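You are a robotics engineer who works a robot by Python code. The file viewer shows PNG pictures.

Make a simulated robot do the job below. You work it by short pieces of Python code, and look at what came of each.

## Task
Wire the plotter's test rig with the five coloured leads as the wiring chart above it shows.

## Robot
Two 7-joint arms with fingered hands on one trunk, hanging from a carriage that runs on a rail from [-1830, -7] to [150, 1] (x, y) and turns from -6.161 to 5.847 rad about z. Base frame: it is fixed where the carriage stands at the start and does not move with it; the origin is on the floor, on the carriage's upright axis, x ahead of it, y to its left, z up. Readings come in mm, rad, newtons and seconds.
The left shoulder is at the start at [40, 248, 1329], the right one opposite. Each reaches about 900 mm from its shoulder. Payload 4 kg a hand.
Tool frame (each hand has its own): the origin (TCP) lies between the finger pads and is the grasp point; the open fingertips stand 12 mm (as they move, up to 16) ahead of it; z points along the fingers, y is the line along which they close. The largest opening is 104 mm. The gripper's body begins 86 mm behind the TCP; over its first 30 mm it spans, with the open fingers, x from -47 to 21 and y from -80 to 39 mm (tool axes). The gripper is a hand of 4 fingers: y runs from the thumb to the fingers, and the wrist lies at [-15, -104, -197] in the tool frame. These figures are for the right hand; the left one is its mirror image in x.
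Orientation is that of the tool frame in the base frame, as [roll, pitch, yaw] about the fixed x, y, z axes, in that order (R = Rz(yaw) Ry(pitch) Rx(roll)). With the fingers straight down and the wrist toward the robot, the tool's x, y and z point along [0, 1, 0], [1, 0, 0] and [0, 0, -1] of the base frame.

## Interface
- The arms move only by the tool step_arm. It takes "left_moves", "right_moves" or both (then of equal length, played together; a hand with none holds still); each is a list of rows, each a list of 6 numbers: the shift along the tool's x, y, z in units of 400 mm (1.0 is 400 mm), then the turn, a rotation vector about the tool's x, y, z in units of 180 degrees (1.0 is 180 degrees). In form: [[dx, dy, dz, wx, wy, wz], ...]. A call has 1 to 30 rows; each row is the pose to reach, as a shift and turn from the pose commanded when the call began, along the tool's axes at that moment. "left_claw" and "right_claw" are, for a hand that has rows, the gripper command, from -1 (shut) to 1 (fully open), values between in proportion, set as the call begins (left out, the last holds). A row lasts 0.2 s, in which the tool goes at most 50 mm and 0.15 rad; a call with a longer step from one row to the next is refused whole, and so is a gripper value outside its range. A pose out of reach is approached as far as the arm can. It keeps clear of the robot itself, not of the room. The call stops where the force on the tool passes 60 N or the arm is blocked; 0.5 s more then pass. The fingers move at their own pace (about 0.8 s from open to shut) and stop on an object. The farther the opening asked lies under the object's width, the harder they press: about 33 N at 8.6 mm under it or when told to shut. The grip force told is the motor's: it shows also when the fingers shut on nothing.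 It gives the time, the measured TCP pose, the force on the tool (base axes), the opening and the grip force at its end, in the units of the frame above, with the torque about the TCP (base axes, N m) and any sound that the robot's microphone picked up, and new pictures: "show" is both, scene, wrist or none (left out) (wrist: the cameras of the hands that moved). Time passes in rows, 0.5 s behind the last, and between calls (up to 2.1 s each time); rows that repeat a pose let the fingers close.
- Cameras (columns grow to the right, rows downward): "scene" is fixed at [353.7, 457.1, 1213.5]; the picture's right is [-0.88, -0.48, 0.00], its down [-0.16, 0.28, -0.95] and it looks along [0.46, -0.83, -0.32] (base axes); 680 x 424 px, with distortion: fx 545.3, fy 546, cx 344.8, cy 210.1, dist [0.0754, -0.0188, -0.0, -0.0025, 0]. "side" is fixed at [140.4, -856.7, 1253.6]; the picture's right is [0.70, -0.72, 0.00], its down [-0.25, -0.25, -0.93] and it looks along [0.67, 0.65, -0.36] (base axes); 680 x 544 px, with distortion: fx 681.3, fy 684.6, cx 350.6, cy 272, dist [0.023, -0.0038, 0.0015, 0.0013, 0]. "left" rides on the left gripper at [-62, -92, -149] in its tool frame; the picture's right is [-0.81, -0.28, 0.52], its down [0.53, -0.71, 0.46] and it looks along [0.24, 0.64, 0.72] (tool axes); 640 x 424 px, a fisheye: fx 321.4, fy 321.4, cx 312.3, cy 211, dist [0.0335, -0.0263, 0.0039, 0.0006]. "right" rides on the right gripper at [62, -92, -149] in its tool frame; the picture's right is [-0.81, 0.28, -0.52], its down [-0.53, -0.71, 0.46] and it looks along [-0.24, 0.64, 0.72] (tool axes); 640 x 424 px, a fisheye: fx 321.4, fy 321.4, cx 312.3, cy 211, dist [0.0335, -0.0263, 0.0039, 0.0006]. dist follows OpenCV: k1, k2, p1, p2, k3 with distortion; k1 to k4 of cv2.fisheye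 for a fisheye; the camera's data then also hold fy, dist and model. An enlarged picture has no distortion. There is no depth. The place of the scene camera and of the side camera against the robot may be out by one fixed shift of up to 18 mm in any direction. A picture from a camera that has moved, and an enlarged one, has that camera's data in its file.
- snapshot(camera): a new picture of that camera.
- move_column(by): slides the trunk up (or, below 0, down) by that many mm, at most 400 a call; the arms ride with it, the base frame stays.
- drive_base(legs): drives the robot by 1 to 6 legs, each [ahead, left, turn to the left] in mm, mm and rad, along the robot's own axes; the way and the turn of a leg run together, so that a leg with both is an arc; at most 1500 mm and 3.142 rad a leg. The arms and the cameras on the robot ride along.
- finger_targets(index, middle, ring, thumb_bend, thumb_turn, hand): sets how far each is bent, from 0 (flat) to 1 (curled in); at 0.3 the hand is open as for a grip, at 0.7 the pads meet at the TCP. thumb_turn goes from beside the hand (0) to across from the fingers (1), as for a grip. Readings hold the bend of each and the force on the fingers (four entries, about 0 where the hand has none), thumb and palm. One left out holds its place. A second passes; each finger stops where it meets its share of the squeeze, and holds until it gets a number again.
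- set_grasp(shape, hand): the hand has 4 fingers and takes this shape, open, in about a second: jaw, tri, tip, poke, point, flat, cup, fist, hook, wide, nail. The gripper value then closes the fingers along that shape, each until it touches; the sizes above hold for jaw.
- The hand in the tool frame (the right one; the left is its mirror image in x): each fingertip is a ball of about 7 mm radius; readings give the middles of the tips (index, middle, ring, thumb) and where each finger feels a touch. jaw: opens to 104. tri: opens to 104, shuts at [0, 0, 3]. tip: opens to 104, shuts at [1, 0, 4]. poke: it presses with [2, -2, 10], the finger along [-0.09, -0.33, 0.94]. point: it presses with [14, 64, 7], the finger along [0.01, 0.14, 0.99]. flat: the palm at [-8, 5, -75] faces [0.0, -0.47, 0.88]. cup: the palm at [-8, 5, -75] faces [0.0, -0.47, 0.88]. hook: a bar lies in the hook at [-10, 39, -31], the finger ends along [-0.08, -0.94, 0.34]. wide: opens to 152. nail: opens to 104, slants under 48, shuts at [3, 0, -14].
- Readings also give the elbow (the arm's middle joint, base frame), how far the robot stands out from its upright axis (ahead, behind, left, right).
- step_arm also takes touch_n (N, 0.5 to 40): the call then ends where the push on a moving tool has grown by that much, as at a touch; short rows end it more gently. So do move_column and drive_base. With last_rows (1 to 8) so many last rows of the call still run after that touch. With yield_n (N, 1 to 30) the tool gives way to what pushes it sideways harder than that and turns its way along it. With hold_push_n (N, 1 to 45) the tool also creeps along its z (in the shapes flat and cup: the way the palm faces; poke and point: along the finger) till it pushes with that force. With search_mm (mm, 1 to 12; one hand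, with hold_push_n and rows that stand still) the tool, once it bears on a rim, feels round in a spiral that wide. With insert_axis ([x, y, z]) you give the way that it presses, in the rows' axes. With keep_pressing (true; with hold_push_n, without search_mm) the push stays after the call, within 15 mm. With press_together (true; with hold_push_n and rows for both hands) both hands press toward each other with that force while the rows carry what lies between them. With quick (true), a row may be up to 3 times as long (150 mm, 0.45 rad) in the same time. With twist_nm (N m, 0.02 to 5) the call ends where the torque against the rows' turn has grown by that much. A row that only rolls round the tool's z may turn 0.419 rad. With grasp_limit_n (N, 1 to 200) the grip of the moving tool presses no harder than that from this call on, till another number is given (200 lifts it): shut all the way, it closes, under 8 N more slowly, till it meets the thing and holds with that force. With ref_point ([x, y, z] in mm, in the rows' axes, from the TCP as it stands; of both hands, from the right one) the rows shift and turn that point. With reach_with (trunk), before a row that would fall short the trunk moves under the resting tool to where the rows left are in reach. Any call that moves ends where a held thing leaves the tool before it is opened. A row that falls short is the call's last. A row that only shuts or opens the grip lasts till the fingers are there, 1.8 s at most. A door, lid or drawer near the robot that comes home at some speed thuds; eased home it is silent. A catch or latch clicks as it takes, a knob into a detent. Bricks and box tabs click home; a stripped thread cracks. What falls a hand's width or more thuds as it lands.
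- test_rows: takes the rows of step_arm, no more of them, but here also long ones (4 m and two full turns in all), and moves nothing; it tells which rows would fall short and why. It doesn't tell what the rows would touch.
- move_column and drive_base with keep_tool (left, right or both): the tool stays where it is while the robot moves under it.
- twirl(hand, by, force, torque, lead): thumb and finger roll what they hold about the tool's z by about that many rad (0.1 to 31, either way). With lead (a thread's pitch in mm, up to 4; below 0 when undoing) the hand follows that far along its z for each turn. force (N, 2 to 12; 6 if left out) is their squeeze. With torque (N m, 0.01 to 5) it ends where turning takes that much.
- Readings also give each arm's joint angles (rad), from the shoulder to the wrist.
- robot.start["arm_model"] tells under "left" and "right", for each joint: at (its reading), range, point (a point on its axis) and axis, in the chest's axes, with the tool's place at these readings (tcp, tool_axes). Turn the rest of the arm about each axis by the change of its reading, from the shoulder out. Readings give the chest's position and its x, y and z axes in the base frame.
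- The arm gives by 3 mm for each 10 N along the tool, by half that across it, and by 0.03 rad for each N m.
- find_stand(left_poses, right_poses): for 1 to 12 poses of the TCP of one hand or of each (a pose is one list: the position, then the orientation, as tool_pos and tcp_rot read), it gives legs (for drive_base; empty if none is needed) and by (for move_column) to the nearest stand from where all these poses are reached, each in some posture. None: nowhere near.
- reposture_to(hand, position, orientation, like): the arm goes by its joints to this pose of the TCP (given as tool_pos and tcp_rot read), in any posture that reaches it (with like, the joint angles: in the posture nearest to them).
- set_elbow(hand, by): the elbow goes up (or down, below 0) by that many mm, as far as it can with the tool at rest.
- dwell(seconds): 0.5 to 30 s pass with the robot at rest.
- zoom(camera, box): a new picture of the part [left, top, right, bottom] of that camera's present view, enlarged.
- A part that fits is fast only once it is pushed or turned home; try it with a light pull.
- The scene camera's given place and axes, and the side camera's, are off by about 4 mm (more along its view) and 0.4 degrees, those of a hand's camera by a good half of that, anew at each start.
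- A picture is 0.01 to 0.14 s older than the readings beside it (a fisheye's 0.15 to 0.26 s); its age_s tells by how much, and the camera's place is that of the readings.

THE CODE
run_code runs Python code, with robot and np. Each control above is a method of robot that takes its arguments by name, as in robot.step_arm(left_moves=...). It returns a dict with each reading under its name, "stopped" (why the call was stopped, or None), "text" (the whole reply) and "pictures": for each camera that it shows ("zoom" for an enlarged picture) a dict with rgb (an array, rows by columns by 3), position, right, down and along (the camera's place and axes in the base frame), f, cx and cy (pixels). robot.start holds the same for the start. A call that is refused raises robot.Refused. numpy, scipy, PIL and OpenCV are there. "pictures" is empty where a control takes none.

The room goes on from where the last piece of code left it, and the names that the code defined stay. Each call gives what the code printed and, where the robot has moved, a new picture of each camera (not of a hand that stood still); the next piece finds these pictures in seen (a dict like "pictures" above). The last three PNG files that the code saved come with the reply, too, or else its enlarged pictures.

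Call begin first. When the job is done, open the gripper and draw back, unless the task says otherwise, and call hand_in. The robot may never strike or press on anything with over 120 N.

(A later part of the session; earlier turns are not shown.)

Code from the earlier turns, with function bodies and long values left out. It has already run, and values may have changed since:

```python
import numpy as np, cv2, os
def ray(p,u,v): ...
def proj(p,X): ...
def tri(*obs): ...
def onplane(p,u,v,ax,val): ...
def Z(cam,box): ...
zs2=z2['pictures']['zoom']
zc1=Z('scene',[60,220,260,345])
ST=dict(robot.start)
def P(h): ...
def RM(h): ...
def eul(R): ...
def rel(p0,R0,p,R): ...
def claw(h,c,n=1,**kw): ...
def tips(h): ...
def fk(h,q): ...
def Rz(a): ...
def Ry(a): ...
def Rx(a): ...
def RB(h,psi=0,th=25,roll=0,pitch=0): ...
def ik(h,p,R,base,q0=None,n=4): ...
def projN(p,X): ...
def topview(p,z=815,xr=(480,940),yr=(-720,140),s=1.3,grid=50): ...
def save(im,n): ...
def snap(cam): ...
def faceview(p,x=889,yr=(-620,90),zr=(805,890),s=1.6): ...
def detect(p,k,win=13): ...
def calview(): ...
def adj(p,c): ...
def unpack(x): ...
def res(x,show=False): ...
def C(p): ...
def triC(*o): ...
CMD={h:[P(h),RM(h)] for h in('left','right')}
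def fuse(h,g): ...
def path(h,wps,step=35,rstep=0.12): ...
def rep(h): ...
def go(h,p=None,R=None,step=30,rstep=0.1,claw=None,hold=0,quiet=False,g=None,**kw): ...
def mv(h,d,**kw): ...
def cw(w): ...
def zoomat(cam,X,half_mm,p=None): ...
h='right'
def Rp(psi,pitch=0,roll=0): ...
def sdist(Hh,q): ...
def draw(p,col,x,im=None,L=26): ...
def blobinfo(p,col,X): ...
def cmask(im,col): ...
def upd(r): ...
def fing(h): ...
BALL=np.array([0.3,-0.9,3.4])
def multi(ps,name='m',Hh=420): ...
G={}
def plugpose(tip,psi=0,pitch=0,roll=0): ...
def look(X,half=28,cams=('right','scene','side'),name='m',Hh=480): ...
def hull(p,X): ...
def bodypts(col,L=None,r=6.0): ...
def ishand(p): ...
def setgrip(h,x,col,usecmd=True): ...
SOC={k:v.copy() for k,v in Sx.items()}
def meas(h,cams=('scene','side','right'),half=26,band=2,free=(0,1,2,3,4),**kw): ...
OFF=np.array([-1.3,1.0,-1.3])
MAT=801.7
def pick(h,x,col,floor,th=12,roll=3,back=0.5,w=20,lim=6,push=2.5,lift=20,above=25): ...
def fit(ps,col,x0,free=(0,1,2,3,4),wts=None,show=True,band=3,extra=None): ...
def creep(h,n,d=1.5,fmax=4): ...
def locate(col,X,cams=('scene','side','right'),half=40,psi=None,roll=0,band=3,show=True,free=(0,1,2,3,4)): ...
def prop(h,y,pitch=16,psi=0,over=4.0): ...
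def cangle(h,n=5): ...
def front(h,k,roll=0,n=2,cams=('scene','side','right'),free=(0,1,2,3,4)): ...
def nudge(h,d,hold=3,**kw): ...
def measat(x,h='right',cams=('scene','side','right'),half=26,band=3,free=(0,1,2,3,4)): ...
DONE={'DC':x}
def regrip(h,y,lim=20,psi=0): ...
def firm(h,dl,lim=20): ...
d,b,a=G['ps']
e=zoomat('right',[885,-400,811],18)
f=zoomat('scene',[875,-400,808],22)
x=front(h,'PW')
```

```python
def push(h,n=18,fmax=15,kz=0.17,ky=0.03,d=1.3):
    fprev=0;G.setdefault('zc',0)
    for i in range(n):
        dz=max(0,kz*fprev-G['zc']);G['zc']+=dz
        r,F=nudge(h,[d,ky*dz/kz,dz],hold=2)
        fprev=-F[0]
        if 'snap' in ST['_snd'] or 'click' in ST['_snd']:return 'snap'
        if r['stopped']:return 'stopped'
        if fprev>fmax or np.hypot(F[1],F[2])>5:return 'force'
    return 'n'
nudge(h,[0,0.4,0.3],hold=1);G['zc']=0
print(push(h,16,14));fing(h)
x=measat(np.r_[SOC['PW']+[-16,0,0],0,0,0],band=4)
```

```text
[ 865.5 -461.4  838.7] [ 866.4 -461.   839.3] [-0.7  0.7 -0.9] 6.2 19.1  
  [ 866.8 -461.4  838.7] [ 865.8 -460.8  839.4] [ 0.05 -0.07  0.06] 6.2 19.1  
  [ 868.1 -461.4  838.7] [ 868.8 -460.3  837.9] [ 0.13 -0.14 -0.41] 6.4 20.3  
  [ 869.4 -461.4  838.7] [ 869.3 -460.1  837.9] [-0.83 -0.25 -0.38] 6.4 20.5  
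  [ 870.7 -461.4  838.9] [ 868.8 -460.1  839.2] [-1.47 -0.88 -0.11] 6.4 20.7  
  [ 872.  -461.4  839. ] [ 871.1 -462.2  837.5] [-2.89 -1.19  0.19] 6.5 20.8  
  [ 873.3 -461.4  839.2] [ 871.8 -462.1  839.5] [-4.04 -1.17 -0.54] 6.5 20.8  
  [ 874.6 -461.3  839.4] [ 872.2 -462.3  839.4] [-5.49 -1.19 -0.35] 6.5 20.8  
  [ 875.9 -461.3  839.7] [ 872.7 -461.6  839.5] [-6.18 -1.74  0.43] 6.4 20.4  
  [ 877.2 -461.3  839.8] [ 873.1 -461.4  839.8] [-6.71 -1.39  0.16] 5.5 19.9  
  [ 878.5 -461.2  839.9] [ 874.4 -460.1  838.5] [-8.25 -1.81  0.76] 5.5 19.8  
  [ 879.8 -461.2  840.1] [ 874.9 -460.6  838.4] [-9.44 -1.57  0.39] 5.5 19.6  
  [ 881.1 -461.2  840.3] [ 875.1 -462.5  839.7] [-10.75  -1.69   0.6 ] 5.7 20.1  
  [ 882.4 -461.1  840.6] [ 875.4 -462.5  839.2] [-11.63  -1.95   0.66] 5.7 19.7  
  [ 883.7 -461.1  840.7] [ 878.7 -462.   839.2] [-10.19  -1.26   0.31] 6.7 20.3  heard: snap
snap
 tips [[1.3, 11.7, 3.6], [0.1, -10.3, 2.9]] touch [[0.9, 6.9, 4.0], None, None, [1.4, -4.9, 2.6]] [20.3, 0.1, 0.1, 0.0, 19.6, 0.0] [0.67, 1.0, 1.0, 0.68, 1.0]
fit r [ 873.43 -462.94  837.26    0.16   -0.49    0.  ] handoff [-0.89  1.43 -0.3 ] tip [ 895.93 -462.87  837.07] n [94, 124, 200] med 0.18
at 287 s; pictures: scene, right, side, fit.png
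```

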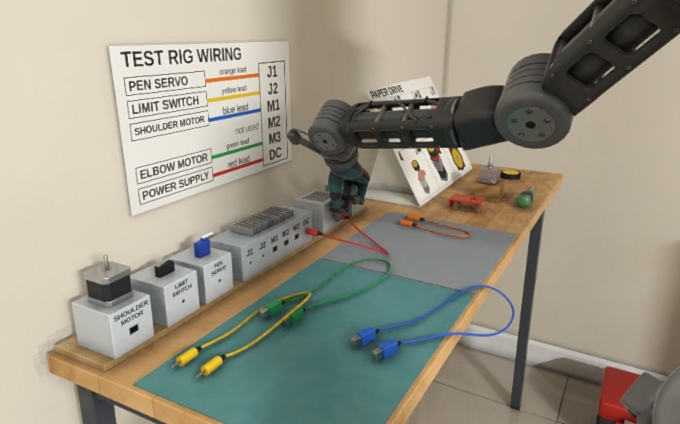

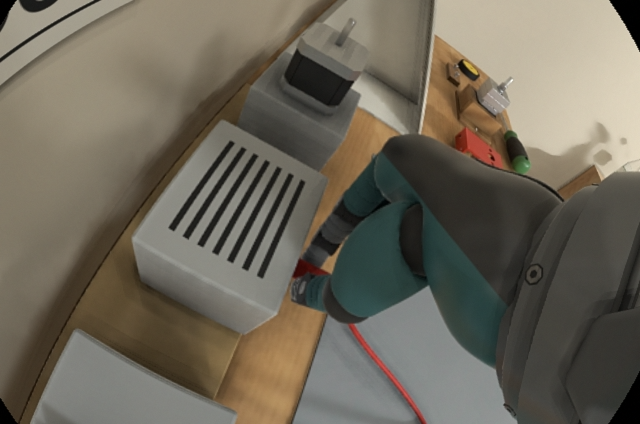

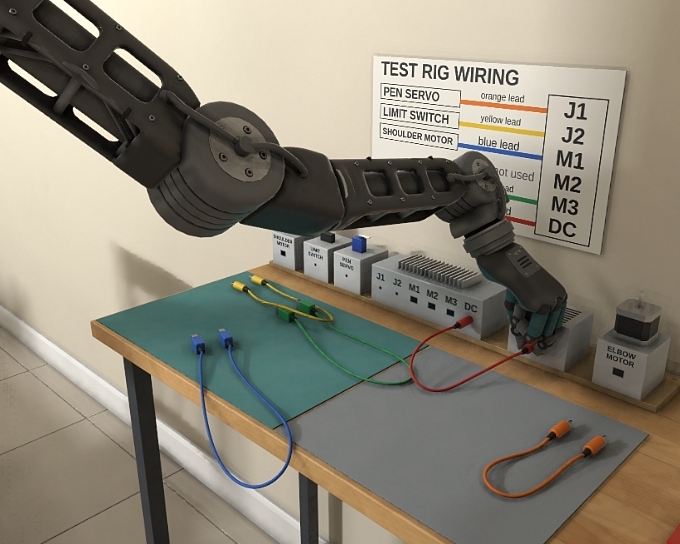

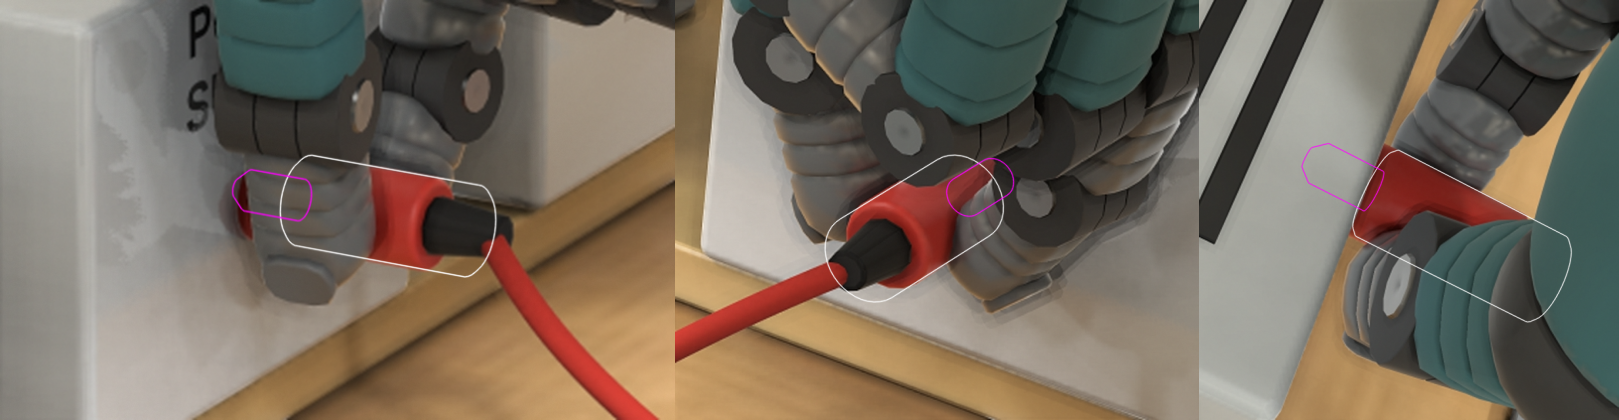

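```python
def release(h,k,w=17,side=0,up=30,cams=('scene','side'),roll=0):
    F=np.array(ST.get(h+'_mean force') if ST['_mean'] else ST[h+'_force'])
    for i in range(7):
        r,F=nudge(h,[max(-3,min(-1,(F[0]-1.5)*.45)),np.clip(F[1]*.3,-.6,.6),np.clip(F[2]*.3-(.17*3 if F[0]<-3 else 0),-1,1)])
        if F[0]>1.0:break
    nudge(h,[0.9,0,0],hold=1)
    claw(h,cw(w),5,grasp_limit_n=200);CMD[h][0]=(CMD[h][0]+P(h))/2;fing(h)
    mv(h,[-6,side,up],step=4,touch_n=4,quiet=True);mv(h,[-45,0,30],hold=1)
    x=measat(np.r_[SOC[k]+[-13,0,0],0,0,roll],cams=cams);DONE[k]=x;print('gap to face',SOC[k][0]-x[0]-13)
release(h,'PW')
save(topview(C(snap('side')),z=809),'top')
```

```text
[ 880.7 -461.5  840.3] [ 878.3 -460.9  839.5] [-6.63 -0.64  0.46] 6.7 20.2  
  [ 877.7 -461.7  839.9] [ 877.5 -461.7  839.7] [-0.42 -1.01 -2.43] 5.4 19.2  
  [ 876.7 -462.   839.2] [ 877.6 -461.7  839.6] [ 0.08 -0.37 -0.62] 5.5 19.3  
  [ 875.7 -462.1  839. ] [ 877.5 -461.8  839.5] [ 2.15  0.55 -0.46] 5.5 19.1  
  [ 876.6 -462.1  839. ] [ 877.6 -461.9  839.4] [ 0.6  0.3 -1.3] 5.5 19.1  
 tips [[-0.1, 15.5, 4.3], [0.3, -17.3, 2.5]] touch None [0.1, 0.0, 0.0, 0.1, 0.1, 0.0] [0.62, 0.93, 0.95, 0.64, 1.0]
right pos [ 824.3 -461.4  898.8] cmd [ 825.3 -461.7  899. ] F [0.3, -0.5, -0.1] w 16.8 gf 0.0  
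fit r [ 880.06 -462.1   837.45   -1.53   -1.65    0.  ] handoff [-1.3  1.  -1.3] tip [ 902.55 -462.71  836.8 ] n [251, 265] med 0.17
gap to face -0.5861145575728415
at 298 s; pictures: scene, right, side, fit.png, top.png
```

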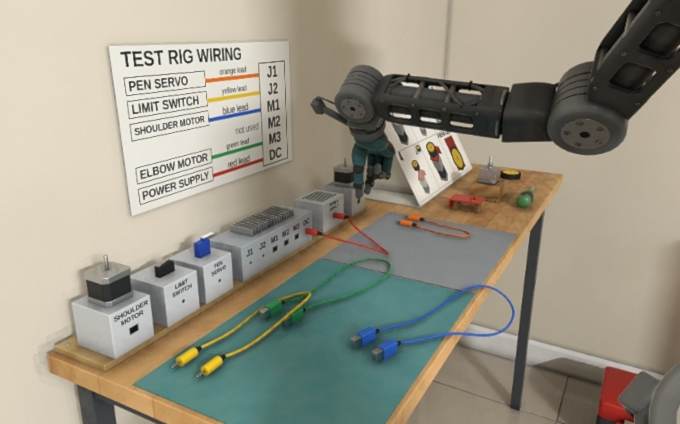

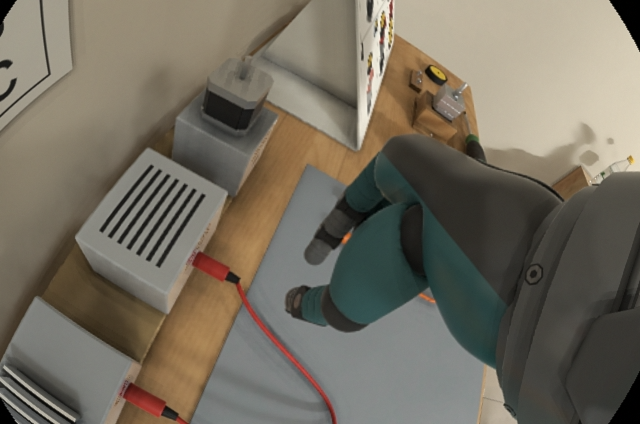

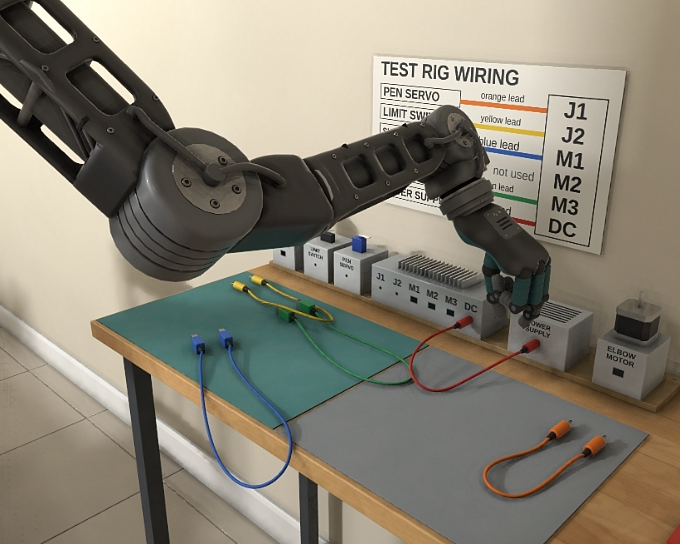

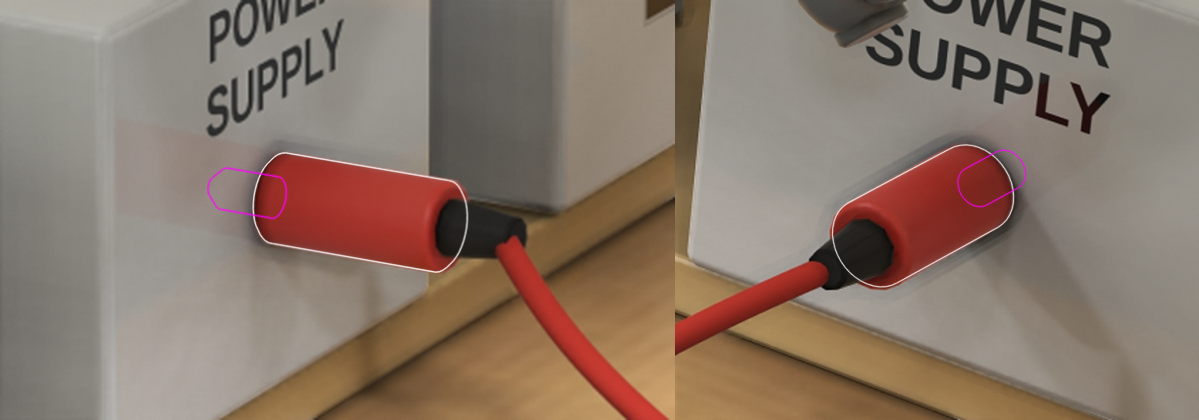

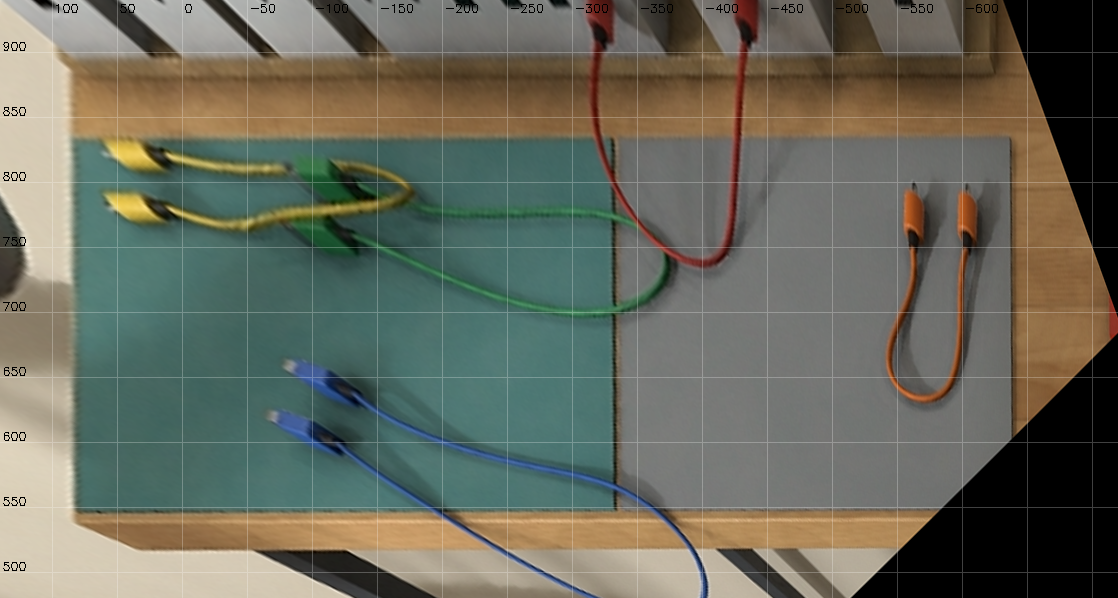

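```python
go(h,[780,-250,930],RB(h,40,12),claw=cw(20));go(h,[760,0,900],RB(h,90,12),hold=2)
print(ST['right_joint angles'],ST['right_elbow'])
fv=faceview(C(zc1),x=890.7,yr=(-220,100),zr=(800,880),s=3)
for yy in range(-200,101,20):
    c=int((100-yy)*3);cv2.line(fv,(c,225),(c,240),(255,0,0),1);cv2.putText(fv,str(yy),(c-12,222),0,.35,(255,0,0),1)
save(fv,'face')
xy2=locate('y',[778,27,809],psi=90,half=32)
```

```text
right pos [ 779.  -249.   931.9] cmd [ 779.8 -249.8  930.5] F [-0.9, -0.5, -0.8] w 19.1 gf 0.0  
right pos [761.3  -1.1 898.3] cmd [760.3  -0.3 899.6] F [0.47, 0.73, -0.26] w 19.1 gf 0.1  
[0.068, 0.634, -0.307, 1.878, 0.188, -1.183, 1.073] [434.1, -331.4, 1064.0]
[[779.4, 29.3, 809.0], [779.8, 34.9, 809.0], [779.5, 29.8, 809.0]]
fit y [778.9   29.92 809.65  90.22   0.01   0.  ] handoff [-1.25 -0.04  3.52] tip [778.79  56.92 809.66] n [267, 209, 316] med 0.09
at 303 s; pictures: scene, right, side, face.png, fit.png
```

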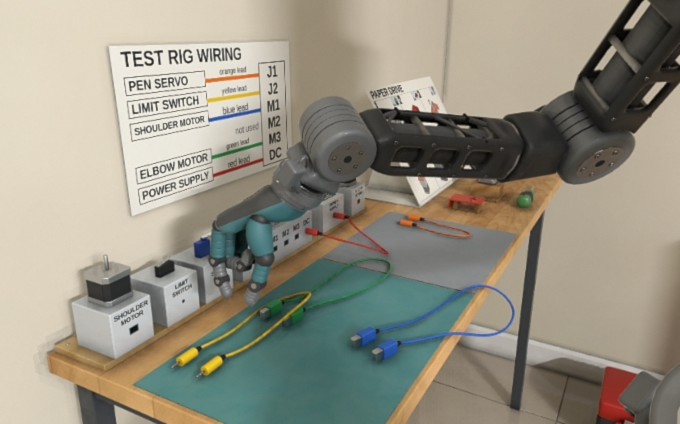

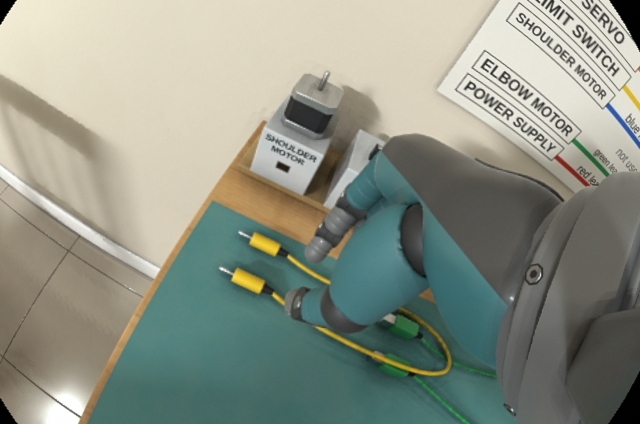

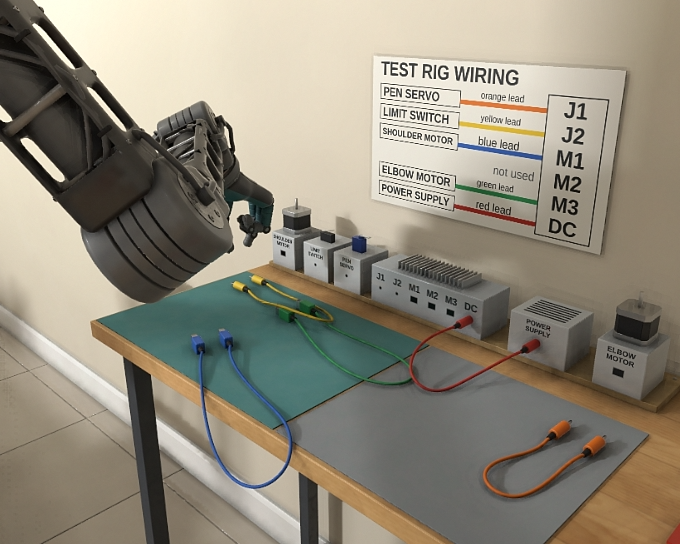

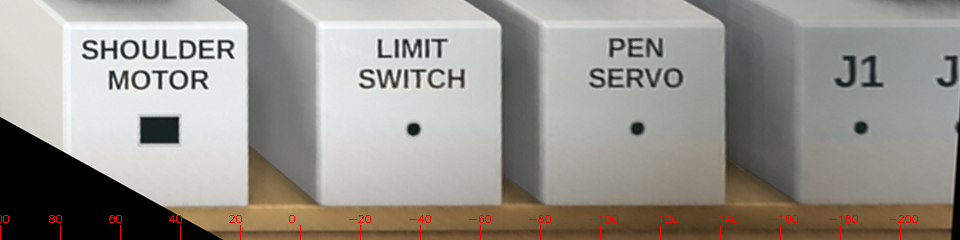

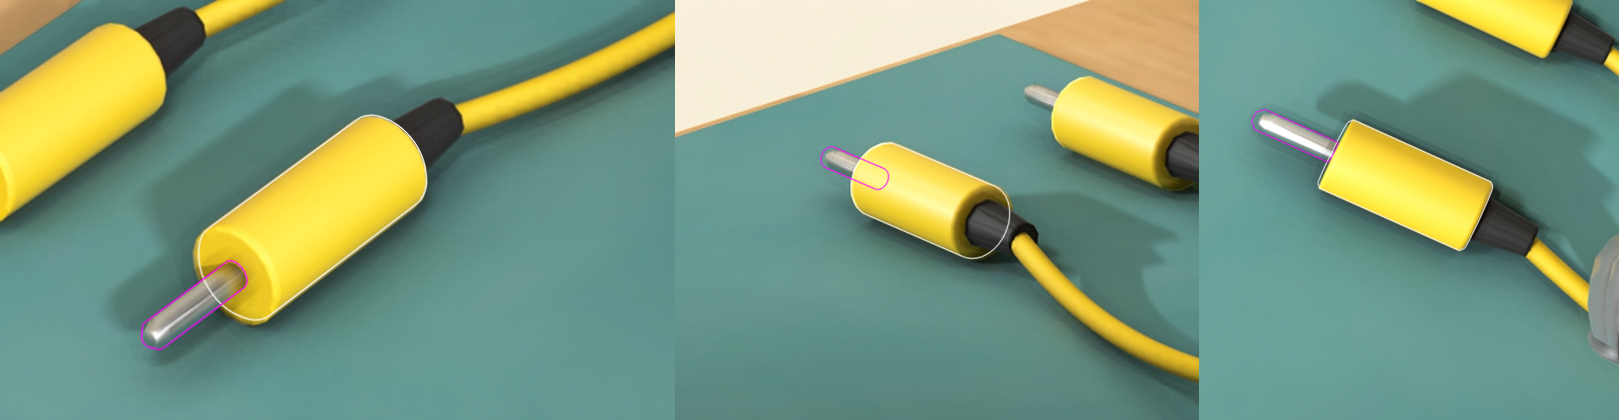

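```python
GAP={'SH':5,'LS':-75,'PS':-154.5,'DC':-399,'EL':-522}
ok=pick(h,xy2,'y',MAT,roll=2)
if ok:
    cangle(h,2)
    go(h,[770,10,950],step=12)
    go(h,[740,0,1080],step=12,hold=2);fing(h)
```

```text
right pos [778.4  29.7 817.1] cmd [778.6  29.4 817.4] F [-0.6, -0.8, 0.0] w 19.1 gf 0.0  
right pos [779.1  30.5 813.5] cmd [778.6  29.4 813.5] F [1.0, 0.7, 1.3] w 20.0 gf 0.1 STOP: stopped in row 8 (right hand): the force on the tool changed by as much as was asked; the commanded pose now lies on the row's line, as far along as the tool got 
 tips [[0.5, 17.2, 4.5], [-0.5, -17.8, 2.6]] touch [[-4.9, 18.2, 10.7], None, None, None] [1.0, 0.1, 0.0, 0.0, 0.0, 0.1] [0.62, 0.93, 0.95, 0.63, 1.0]
right pos [778.7  30.7 813.4] cmd [778.7  30.7 813.4] F [0.28, -1.56, 2.65] w 6.9 gf 6.3  
 tips [[1.6, 11.4, 3.7], [-0.2, -10.4, 2.9]] touch [[-0.6, 8.0, 5.7], None, None, [-0.2, -5.2, 4.8]] [7.4, 0.0, 0.0, 0.1, 6.3, 0.1] [0.66, 1.0, 1.0, 0.68, 1.0]
right pos [778.8  29.6 834.1] cmd [778.7  30.7 833.4] F [-0.3, -0.2, 0.4] w 7.4 gf 5.5  
 tips [[1.6, 11.4, 3.7], [-0.2, -10.4, 2.9]] touch [[1.3, 6.5, 5.4], None, None, [0.8, -5.3, 4.9]] [5.6, 0.0, 0.0, 0.1, 5.7, 0.1] [0.66, 1.0, 1.0, 0.68, 1.0]
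 touch [[1.4, 7.6, 5.8], [-0.2, -4.4, 4.8]] tips [[1.6, 11.4, 3.7], [-0.2, -10.4, 2.9]] ang [28. 17.] w 7.4 N 5.7
right pos [770.1   9.4 950.9] cmd [770.    9.8 950.2] F [0.1, 0.0, -0.1] w 7.4 gf 6.4  
right pos [ 741.     0.3 1081.2] cmd [ 740.2    0.1 1080.3] F [-0.48, 0.13, -0.12] w 5.8 gf 6.5  
 tips [[1.6, 11.4, 3.7], [0.6, -11.3, 3.4]] touch [[0.7, 6.2, 5.4], None, None, [0.6, -6.5, 5.2]] [5.2, 0.1, 0.0, 0.0, 5.4, 0.0] [0.66, 1.0, 1.0, 0.68, 1.0]
at 319 s; pictures: scene, right, side
```

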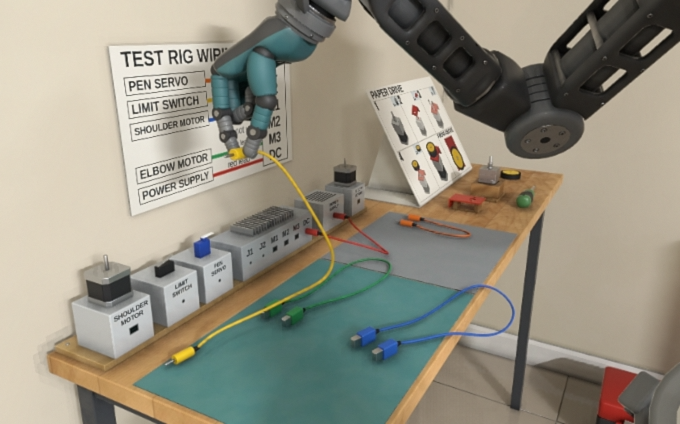

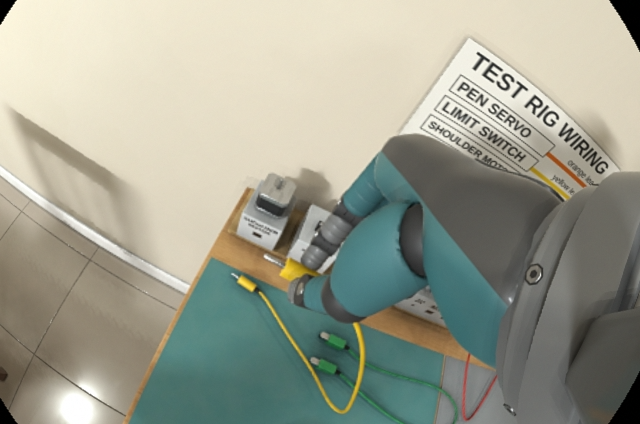

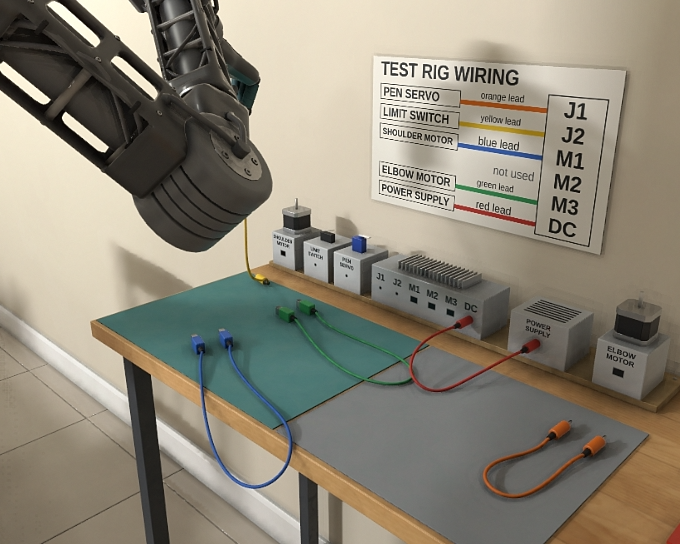

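```python
r=robot.test_rows(right_moves=path(h,[([780,0,1010],RB(h,25,12)),([810,-5,880],RB(h,0,15))],step=60,rstep=.2));print(r['text'])
go(h,[780,0,1010],RB(h,25,12),step=10,rstep=.06)
go(h,[810,-5,880],RB(h,0,15),step=10,rstep=.06,hold=2);fing(h);print(ST['right_joint angles'])
x=meas(h,band=4);setgrip(h,x,'y')
```

```text
every row is in reach
right fingertips at the last pose, as now bent (base frame): [[812.0, -17.0, 876.0], [787.0, -4.0, 935.0], [768.0, -1.0, 937.0], [812.0, 5.0, 877.0]]
right pos [ 780.5   -1.5 1009.5] cmd [ 780.1   -0.4 1009.9] F [-0.2, -0.9, -0.2] w 4.6 gf 5.8  
right pos [808.5  -6.7 880.3] cmd [809.6  -5.4 880.1] F [0.49, -0.11, -0.07] w 4.6 gf 6.2  
 tips [[1.6, 11.4, 3.7], [-0.4, -11.3, 3.8]] touch [[-0.2, 6.4, 5.5], None, None, [0.3, -4.8, 4.9]] [5.0, 0.0, 0.0, 0.0, 5.3, 0.1] [0.66, 1.0, 1.0, 0.69, 1.0]
[0.485, -0.033, -0.054, 1.196, -0.688, -1.822, 2.112]
fit y [809.84  -6.94 873.67   2.     6.6   -1.93] handoff [1.04 1.7  1.7 ] tip [836.64  -6.01 876.77] n [146, 144, 225] med 0.12
in hand: centre [-1.44  1.52  6.25] tip [25.26  0.58 10.14] axis [ 0.99 -0.03  0.14]
at 328 s; pictures: scene, right, side, fit.png
```

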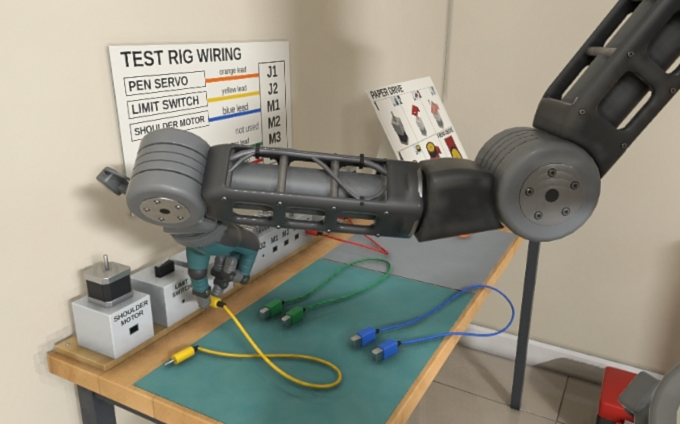

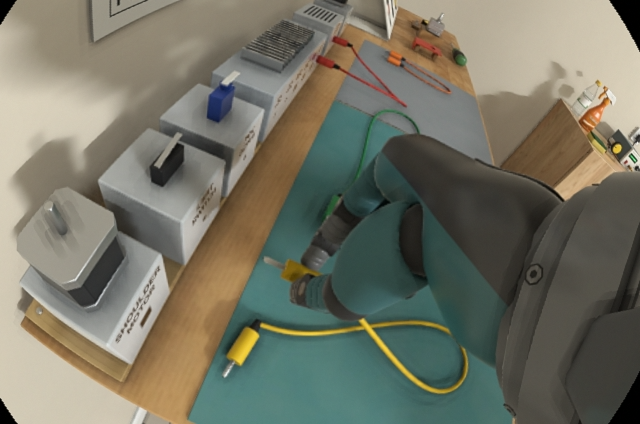

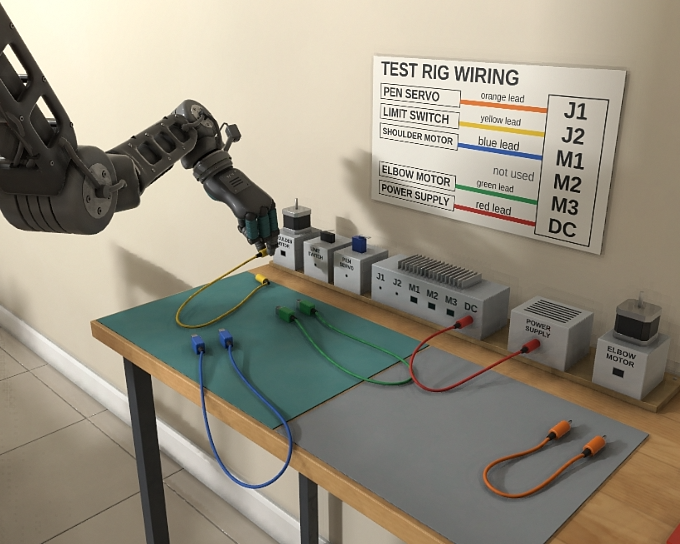

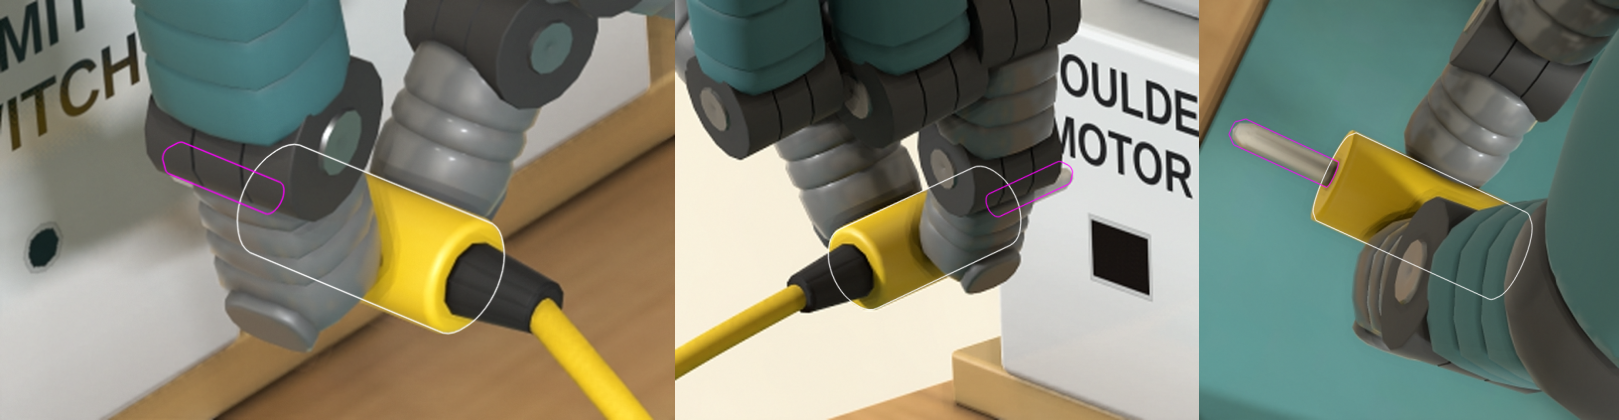

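```python
def regrip(h,y,pitch=18,th=None,over=4.5,psi=0):
    if not prop(h,y,pitch=pitch,over=over,psi=psi):return None
    claw(h,cw(16),5)
    p,R=CMD[h];ball=p+R@BALL
    if th is not None:
        R=RB(h,psi,th,1.5);go(h,ball-R@BALL,R,rstep=.04,quiet=True)
    r=mv(h,[0,0,-10],step=.7,touch_n=1.5,quiet=True);rep(h);fing(h)
    c=CMD[h][0]+CMD[h][1]@BALL-OFF+[0,0,2.5]
    x=measat(np.r_[c,psi,15,0],band=3.5)
    dl=Rp(*x[3:]).T@(x[:3]+OFF-P(h)-RM(h)@BALL);print('plug-ball in plug axes',dl)
    G['R']=CMD[h][1].T@Rp(*x[3:6])
    return x,dl
out=regrip(h,GAP['SH'],th=31)
```

```text
right pos [880.8   5.4 821. ] cmd [880.9   6.3 820.6] F [-1.0, -0.2, -0.8] w 5.7 gf 6.4  
 tips [[1.6, 11.4, 3.7], [0.6, -9.9, 2.9]] touch [[-0.2, 6.0, 5.4], None, None, [0.2, -5.0, 5.2]] [5.3, 0.0, 0.0, 0.0, 5.1, 0.0] [0.67, 1.0, 1.0, 0.69, 1.0]
right pos [880.3   6.7 811.9] cmd [880.7   6.3 811.9] F [-0.2, -0.3, 0.9] w 16.5 gf 0.0 STOP: stopped in row 14 (right hand): the force on the tool changed by as much as was asked; the commanded pose now lies on the row's line, as far along as the tool got 
 tips [[-0.5, 15.7, 5.0], [0.3, -17.1, 2.6]] touch None [0.0, 0.0, 0.1, 0.0, 0.1, 0.1] [0.63, 0.93, 0.95, 0.64, 1.0]
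fit y [882.56   5.48 815.5    5.81  -3.72   0.  ] handoff [-0.57  2.6  -1.39] tip [909.36   8.21 813.75] n [147, 0, 497] med 0.17
plug-ball in plug axes [-1.48 -1.07  4.96]
at 341 s; pictures: scene, right, side, fit.png
```

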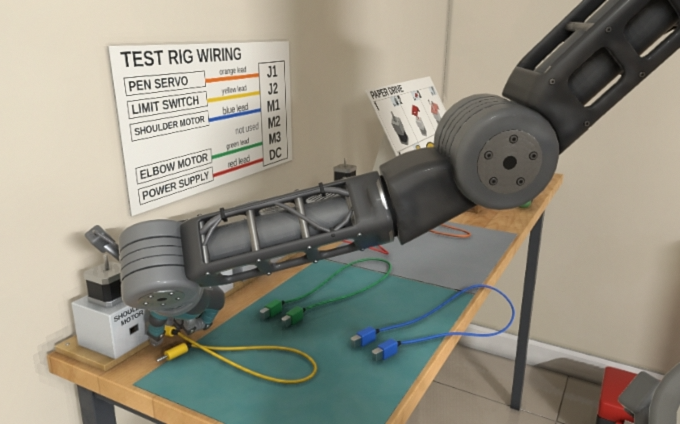

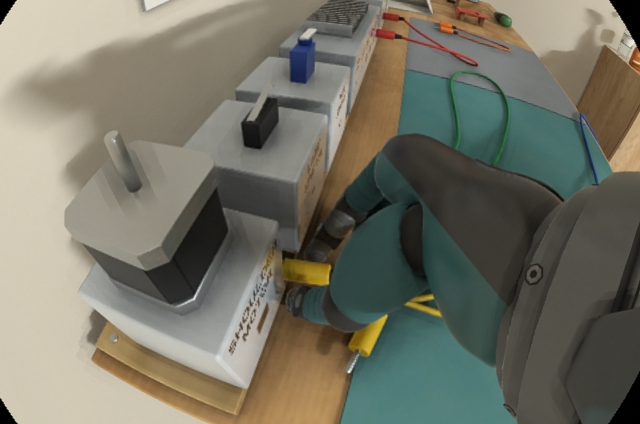

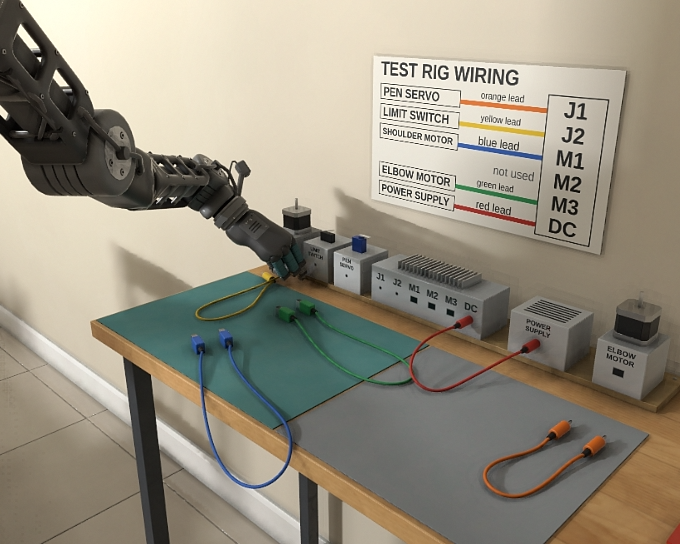

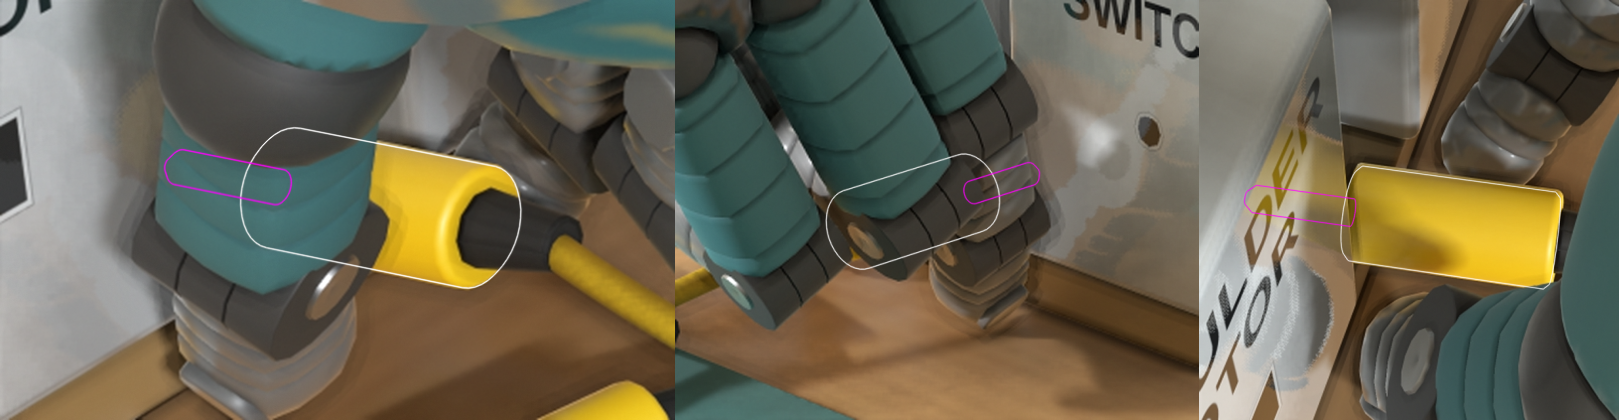

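```python
R=RB(h,4,22,1);tgt=np.array([881.0,5.6,816.3-1.2])+OFF
go(h,tgt-R@BALL,R,step=1.5,rstep=.04,hold=1)
go(h,claw=-1,hold=6,grasp_limit_n=8,quiet=True);cangle(h,3)
r=mv(h,[-3,0,6],step=2,hold=1)
go(h,claw=-1,hold=6,grasp_limit_n=20,quiet=True);cangle(h,3)
mv(h,[-30,0,12],step=6,hold=1)
G['c']=np.array([2,0,1.5]);G['R']=CMD[h][1].T@Rp(4,0,0)
x=meas(h,band=3.5);setgrip(h,x,'y')
```

```text
right pos [878.3   5.  818.6] cmd [878.2   5.5 816.8] F [-0.3, -0.1, 0.3] w 16.3 gf 0.0  
 touch [[1.3, 6.9, 2.9], [0.8, -5.9, 2.9]] tips [[0.5, 10.8, 3.9], [-0.2, -11.6, 2.9]] ang [-14.   0.] w 8.7 N 7.3
right pos [875.6   4.5 824.2] cmd [875.2   5.5 822.8] F [0.0, 0.6, -0.5] w 8.7 gf 8.2  
 touch [[1.3, 7.1, 3.0], [1.1, -5.4, 1.8]] tips [[0.5, 10.8, 3.9], [1.4, -10.0, 2.5]] ang [-14.  -8.] w 7.9 N 18.1
right pos [845.3   5.5 836.3] cmd [845.2   5.5 835.2] F [-0.1, 0.0, 0.3] w 7.9 gf 20.1  
fit y [847.42   3.78 836.19   6.1   -0.45   0.  ] handoff [-0.26  3.22 -0.66] tip [874.27   6.64 835.97] n [102, 65, 293] med 0.09
in hand: centre [ 2.29  1.89 -0.18] tip [27.21  0.91 10.17] axis [ 0.92 -0.04  0.38]
at 352 s; pictures: scene, right, side, fit.png
```

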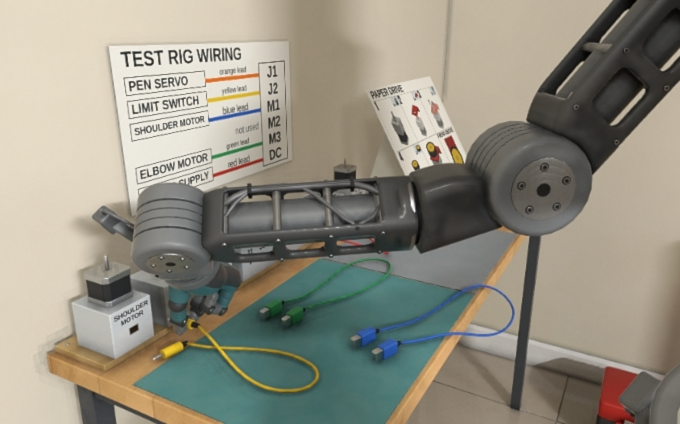

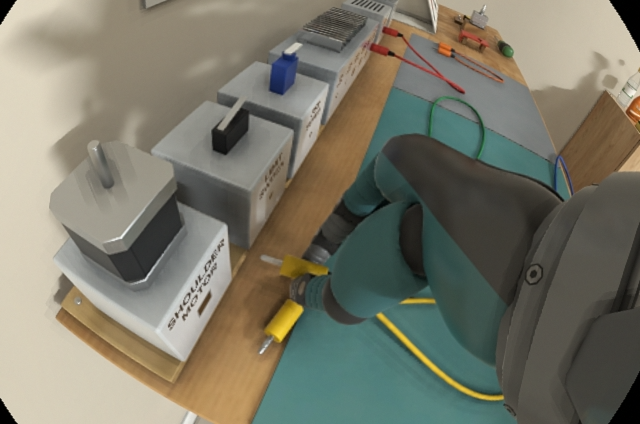

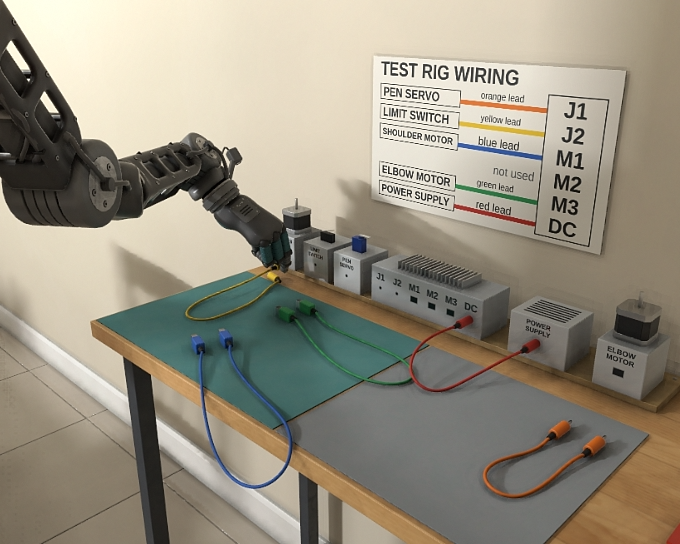

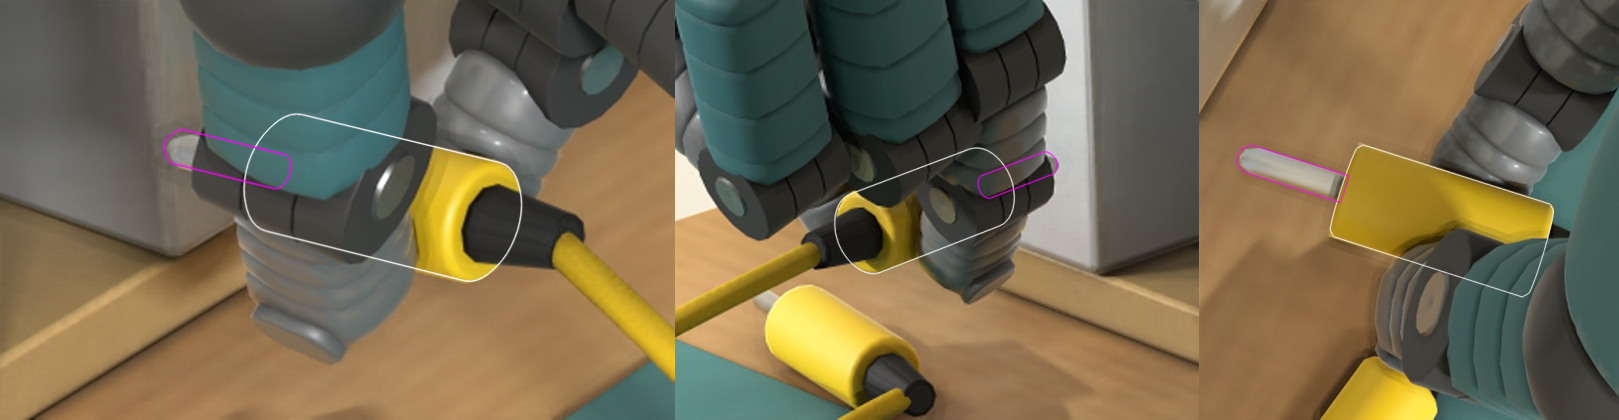

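```python
x=front(h,'LS',n=3);cangle(h,2)
```

```text
right pos [855.8 -35.8 837.8] cmd [857.5 -35.6 836. ] F [-0.24, 0.37, -0.28] w 7.8 gf 20.1  
fit y [859.28 -38.21 836.     0.62  -8.67   0.  ] handoff [-0.05  2.3  -0.58] tip [885.97 -37.92 831.93] n [103, 60, 322] med 0.13
in hand: centre [1.74 2.53 0.66] tip [24.81  1.34 14.65] axis [ 0.85 -0.04  0.52]
right pos [859.3 -33.7 838.6] cmd [859.8 -35.1 837.6] F [-0.08, 0.01, -0.4] w 7.8 gf 20.2  
fit y [861.78 -35.87 840.13   6.57  10.91   0.  ] handoff [ 2.1   0.71 -1.45] tip [888.12 -32.83 845.24] n [97, 49, 319] med 0.09
in hand: centre [ 3.04  0.61 -1.21] tip [28.32 -3.58  7.29] axis [ 0.94 -0.16  0.31]
right pos [858.3 -37.6 835. ] cmd [859.2 -38.1 833.8] F [-0.17, -0.14, -0.03] w 7.8 gf 19.7  
fit y [861.59 -39.85 835.82   1.29   2.59  -0.  ] handoff [ 0.3   2.   -1.48] tip [888.55 -39.24 837.04] n [113, 59, 294] med 0.1
in hand: centre [ 3.1   1.47 -1.02] tip [28.55 -1.94  7.34] axis [ 0.94 -0.13  0.31]
right pos [858.9 -36.7 836.5] cmd [859.1 -36.1 834.8] F [0.59, -0.1, 0.2] w 7.8 gf 20.2  
fit y [861.85 -38.31 836.64   0.     0.81  -0.  ] handoff [-0.01  0.62 -1.82] tip [888.84 -38.31 837.03] n [118, 77, 303] med 0.09
in hand: centre [ 3.45  1.86 -0.78] tip [28.96 -1.28  7.46] axis [ 0.95 -0.12  0.31]
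err [-1.65 -0.71  0.03]
 touch [[2.3, 6.9, 2.6], [2.2, -4.9, 1.8]] tips [[1.8, 9.8, 3.6], [3.8, -9.9, 2.8]] ang [-18. -11.] w 7.8 N 18.0
at 362 s; pictures: scene, right, side, fit.png
```

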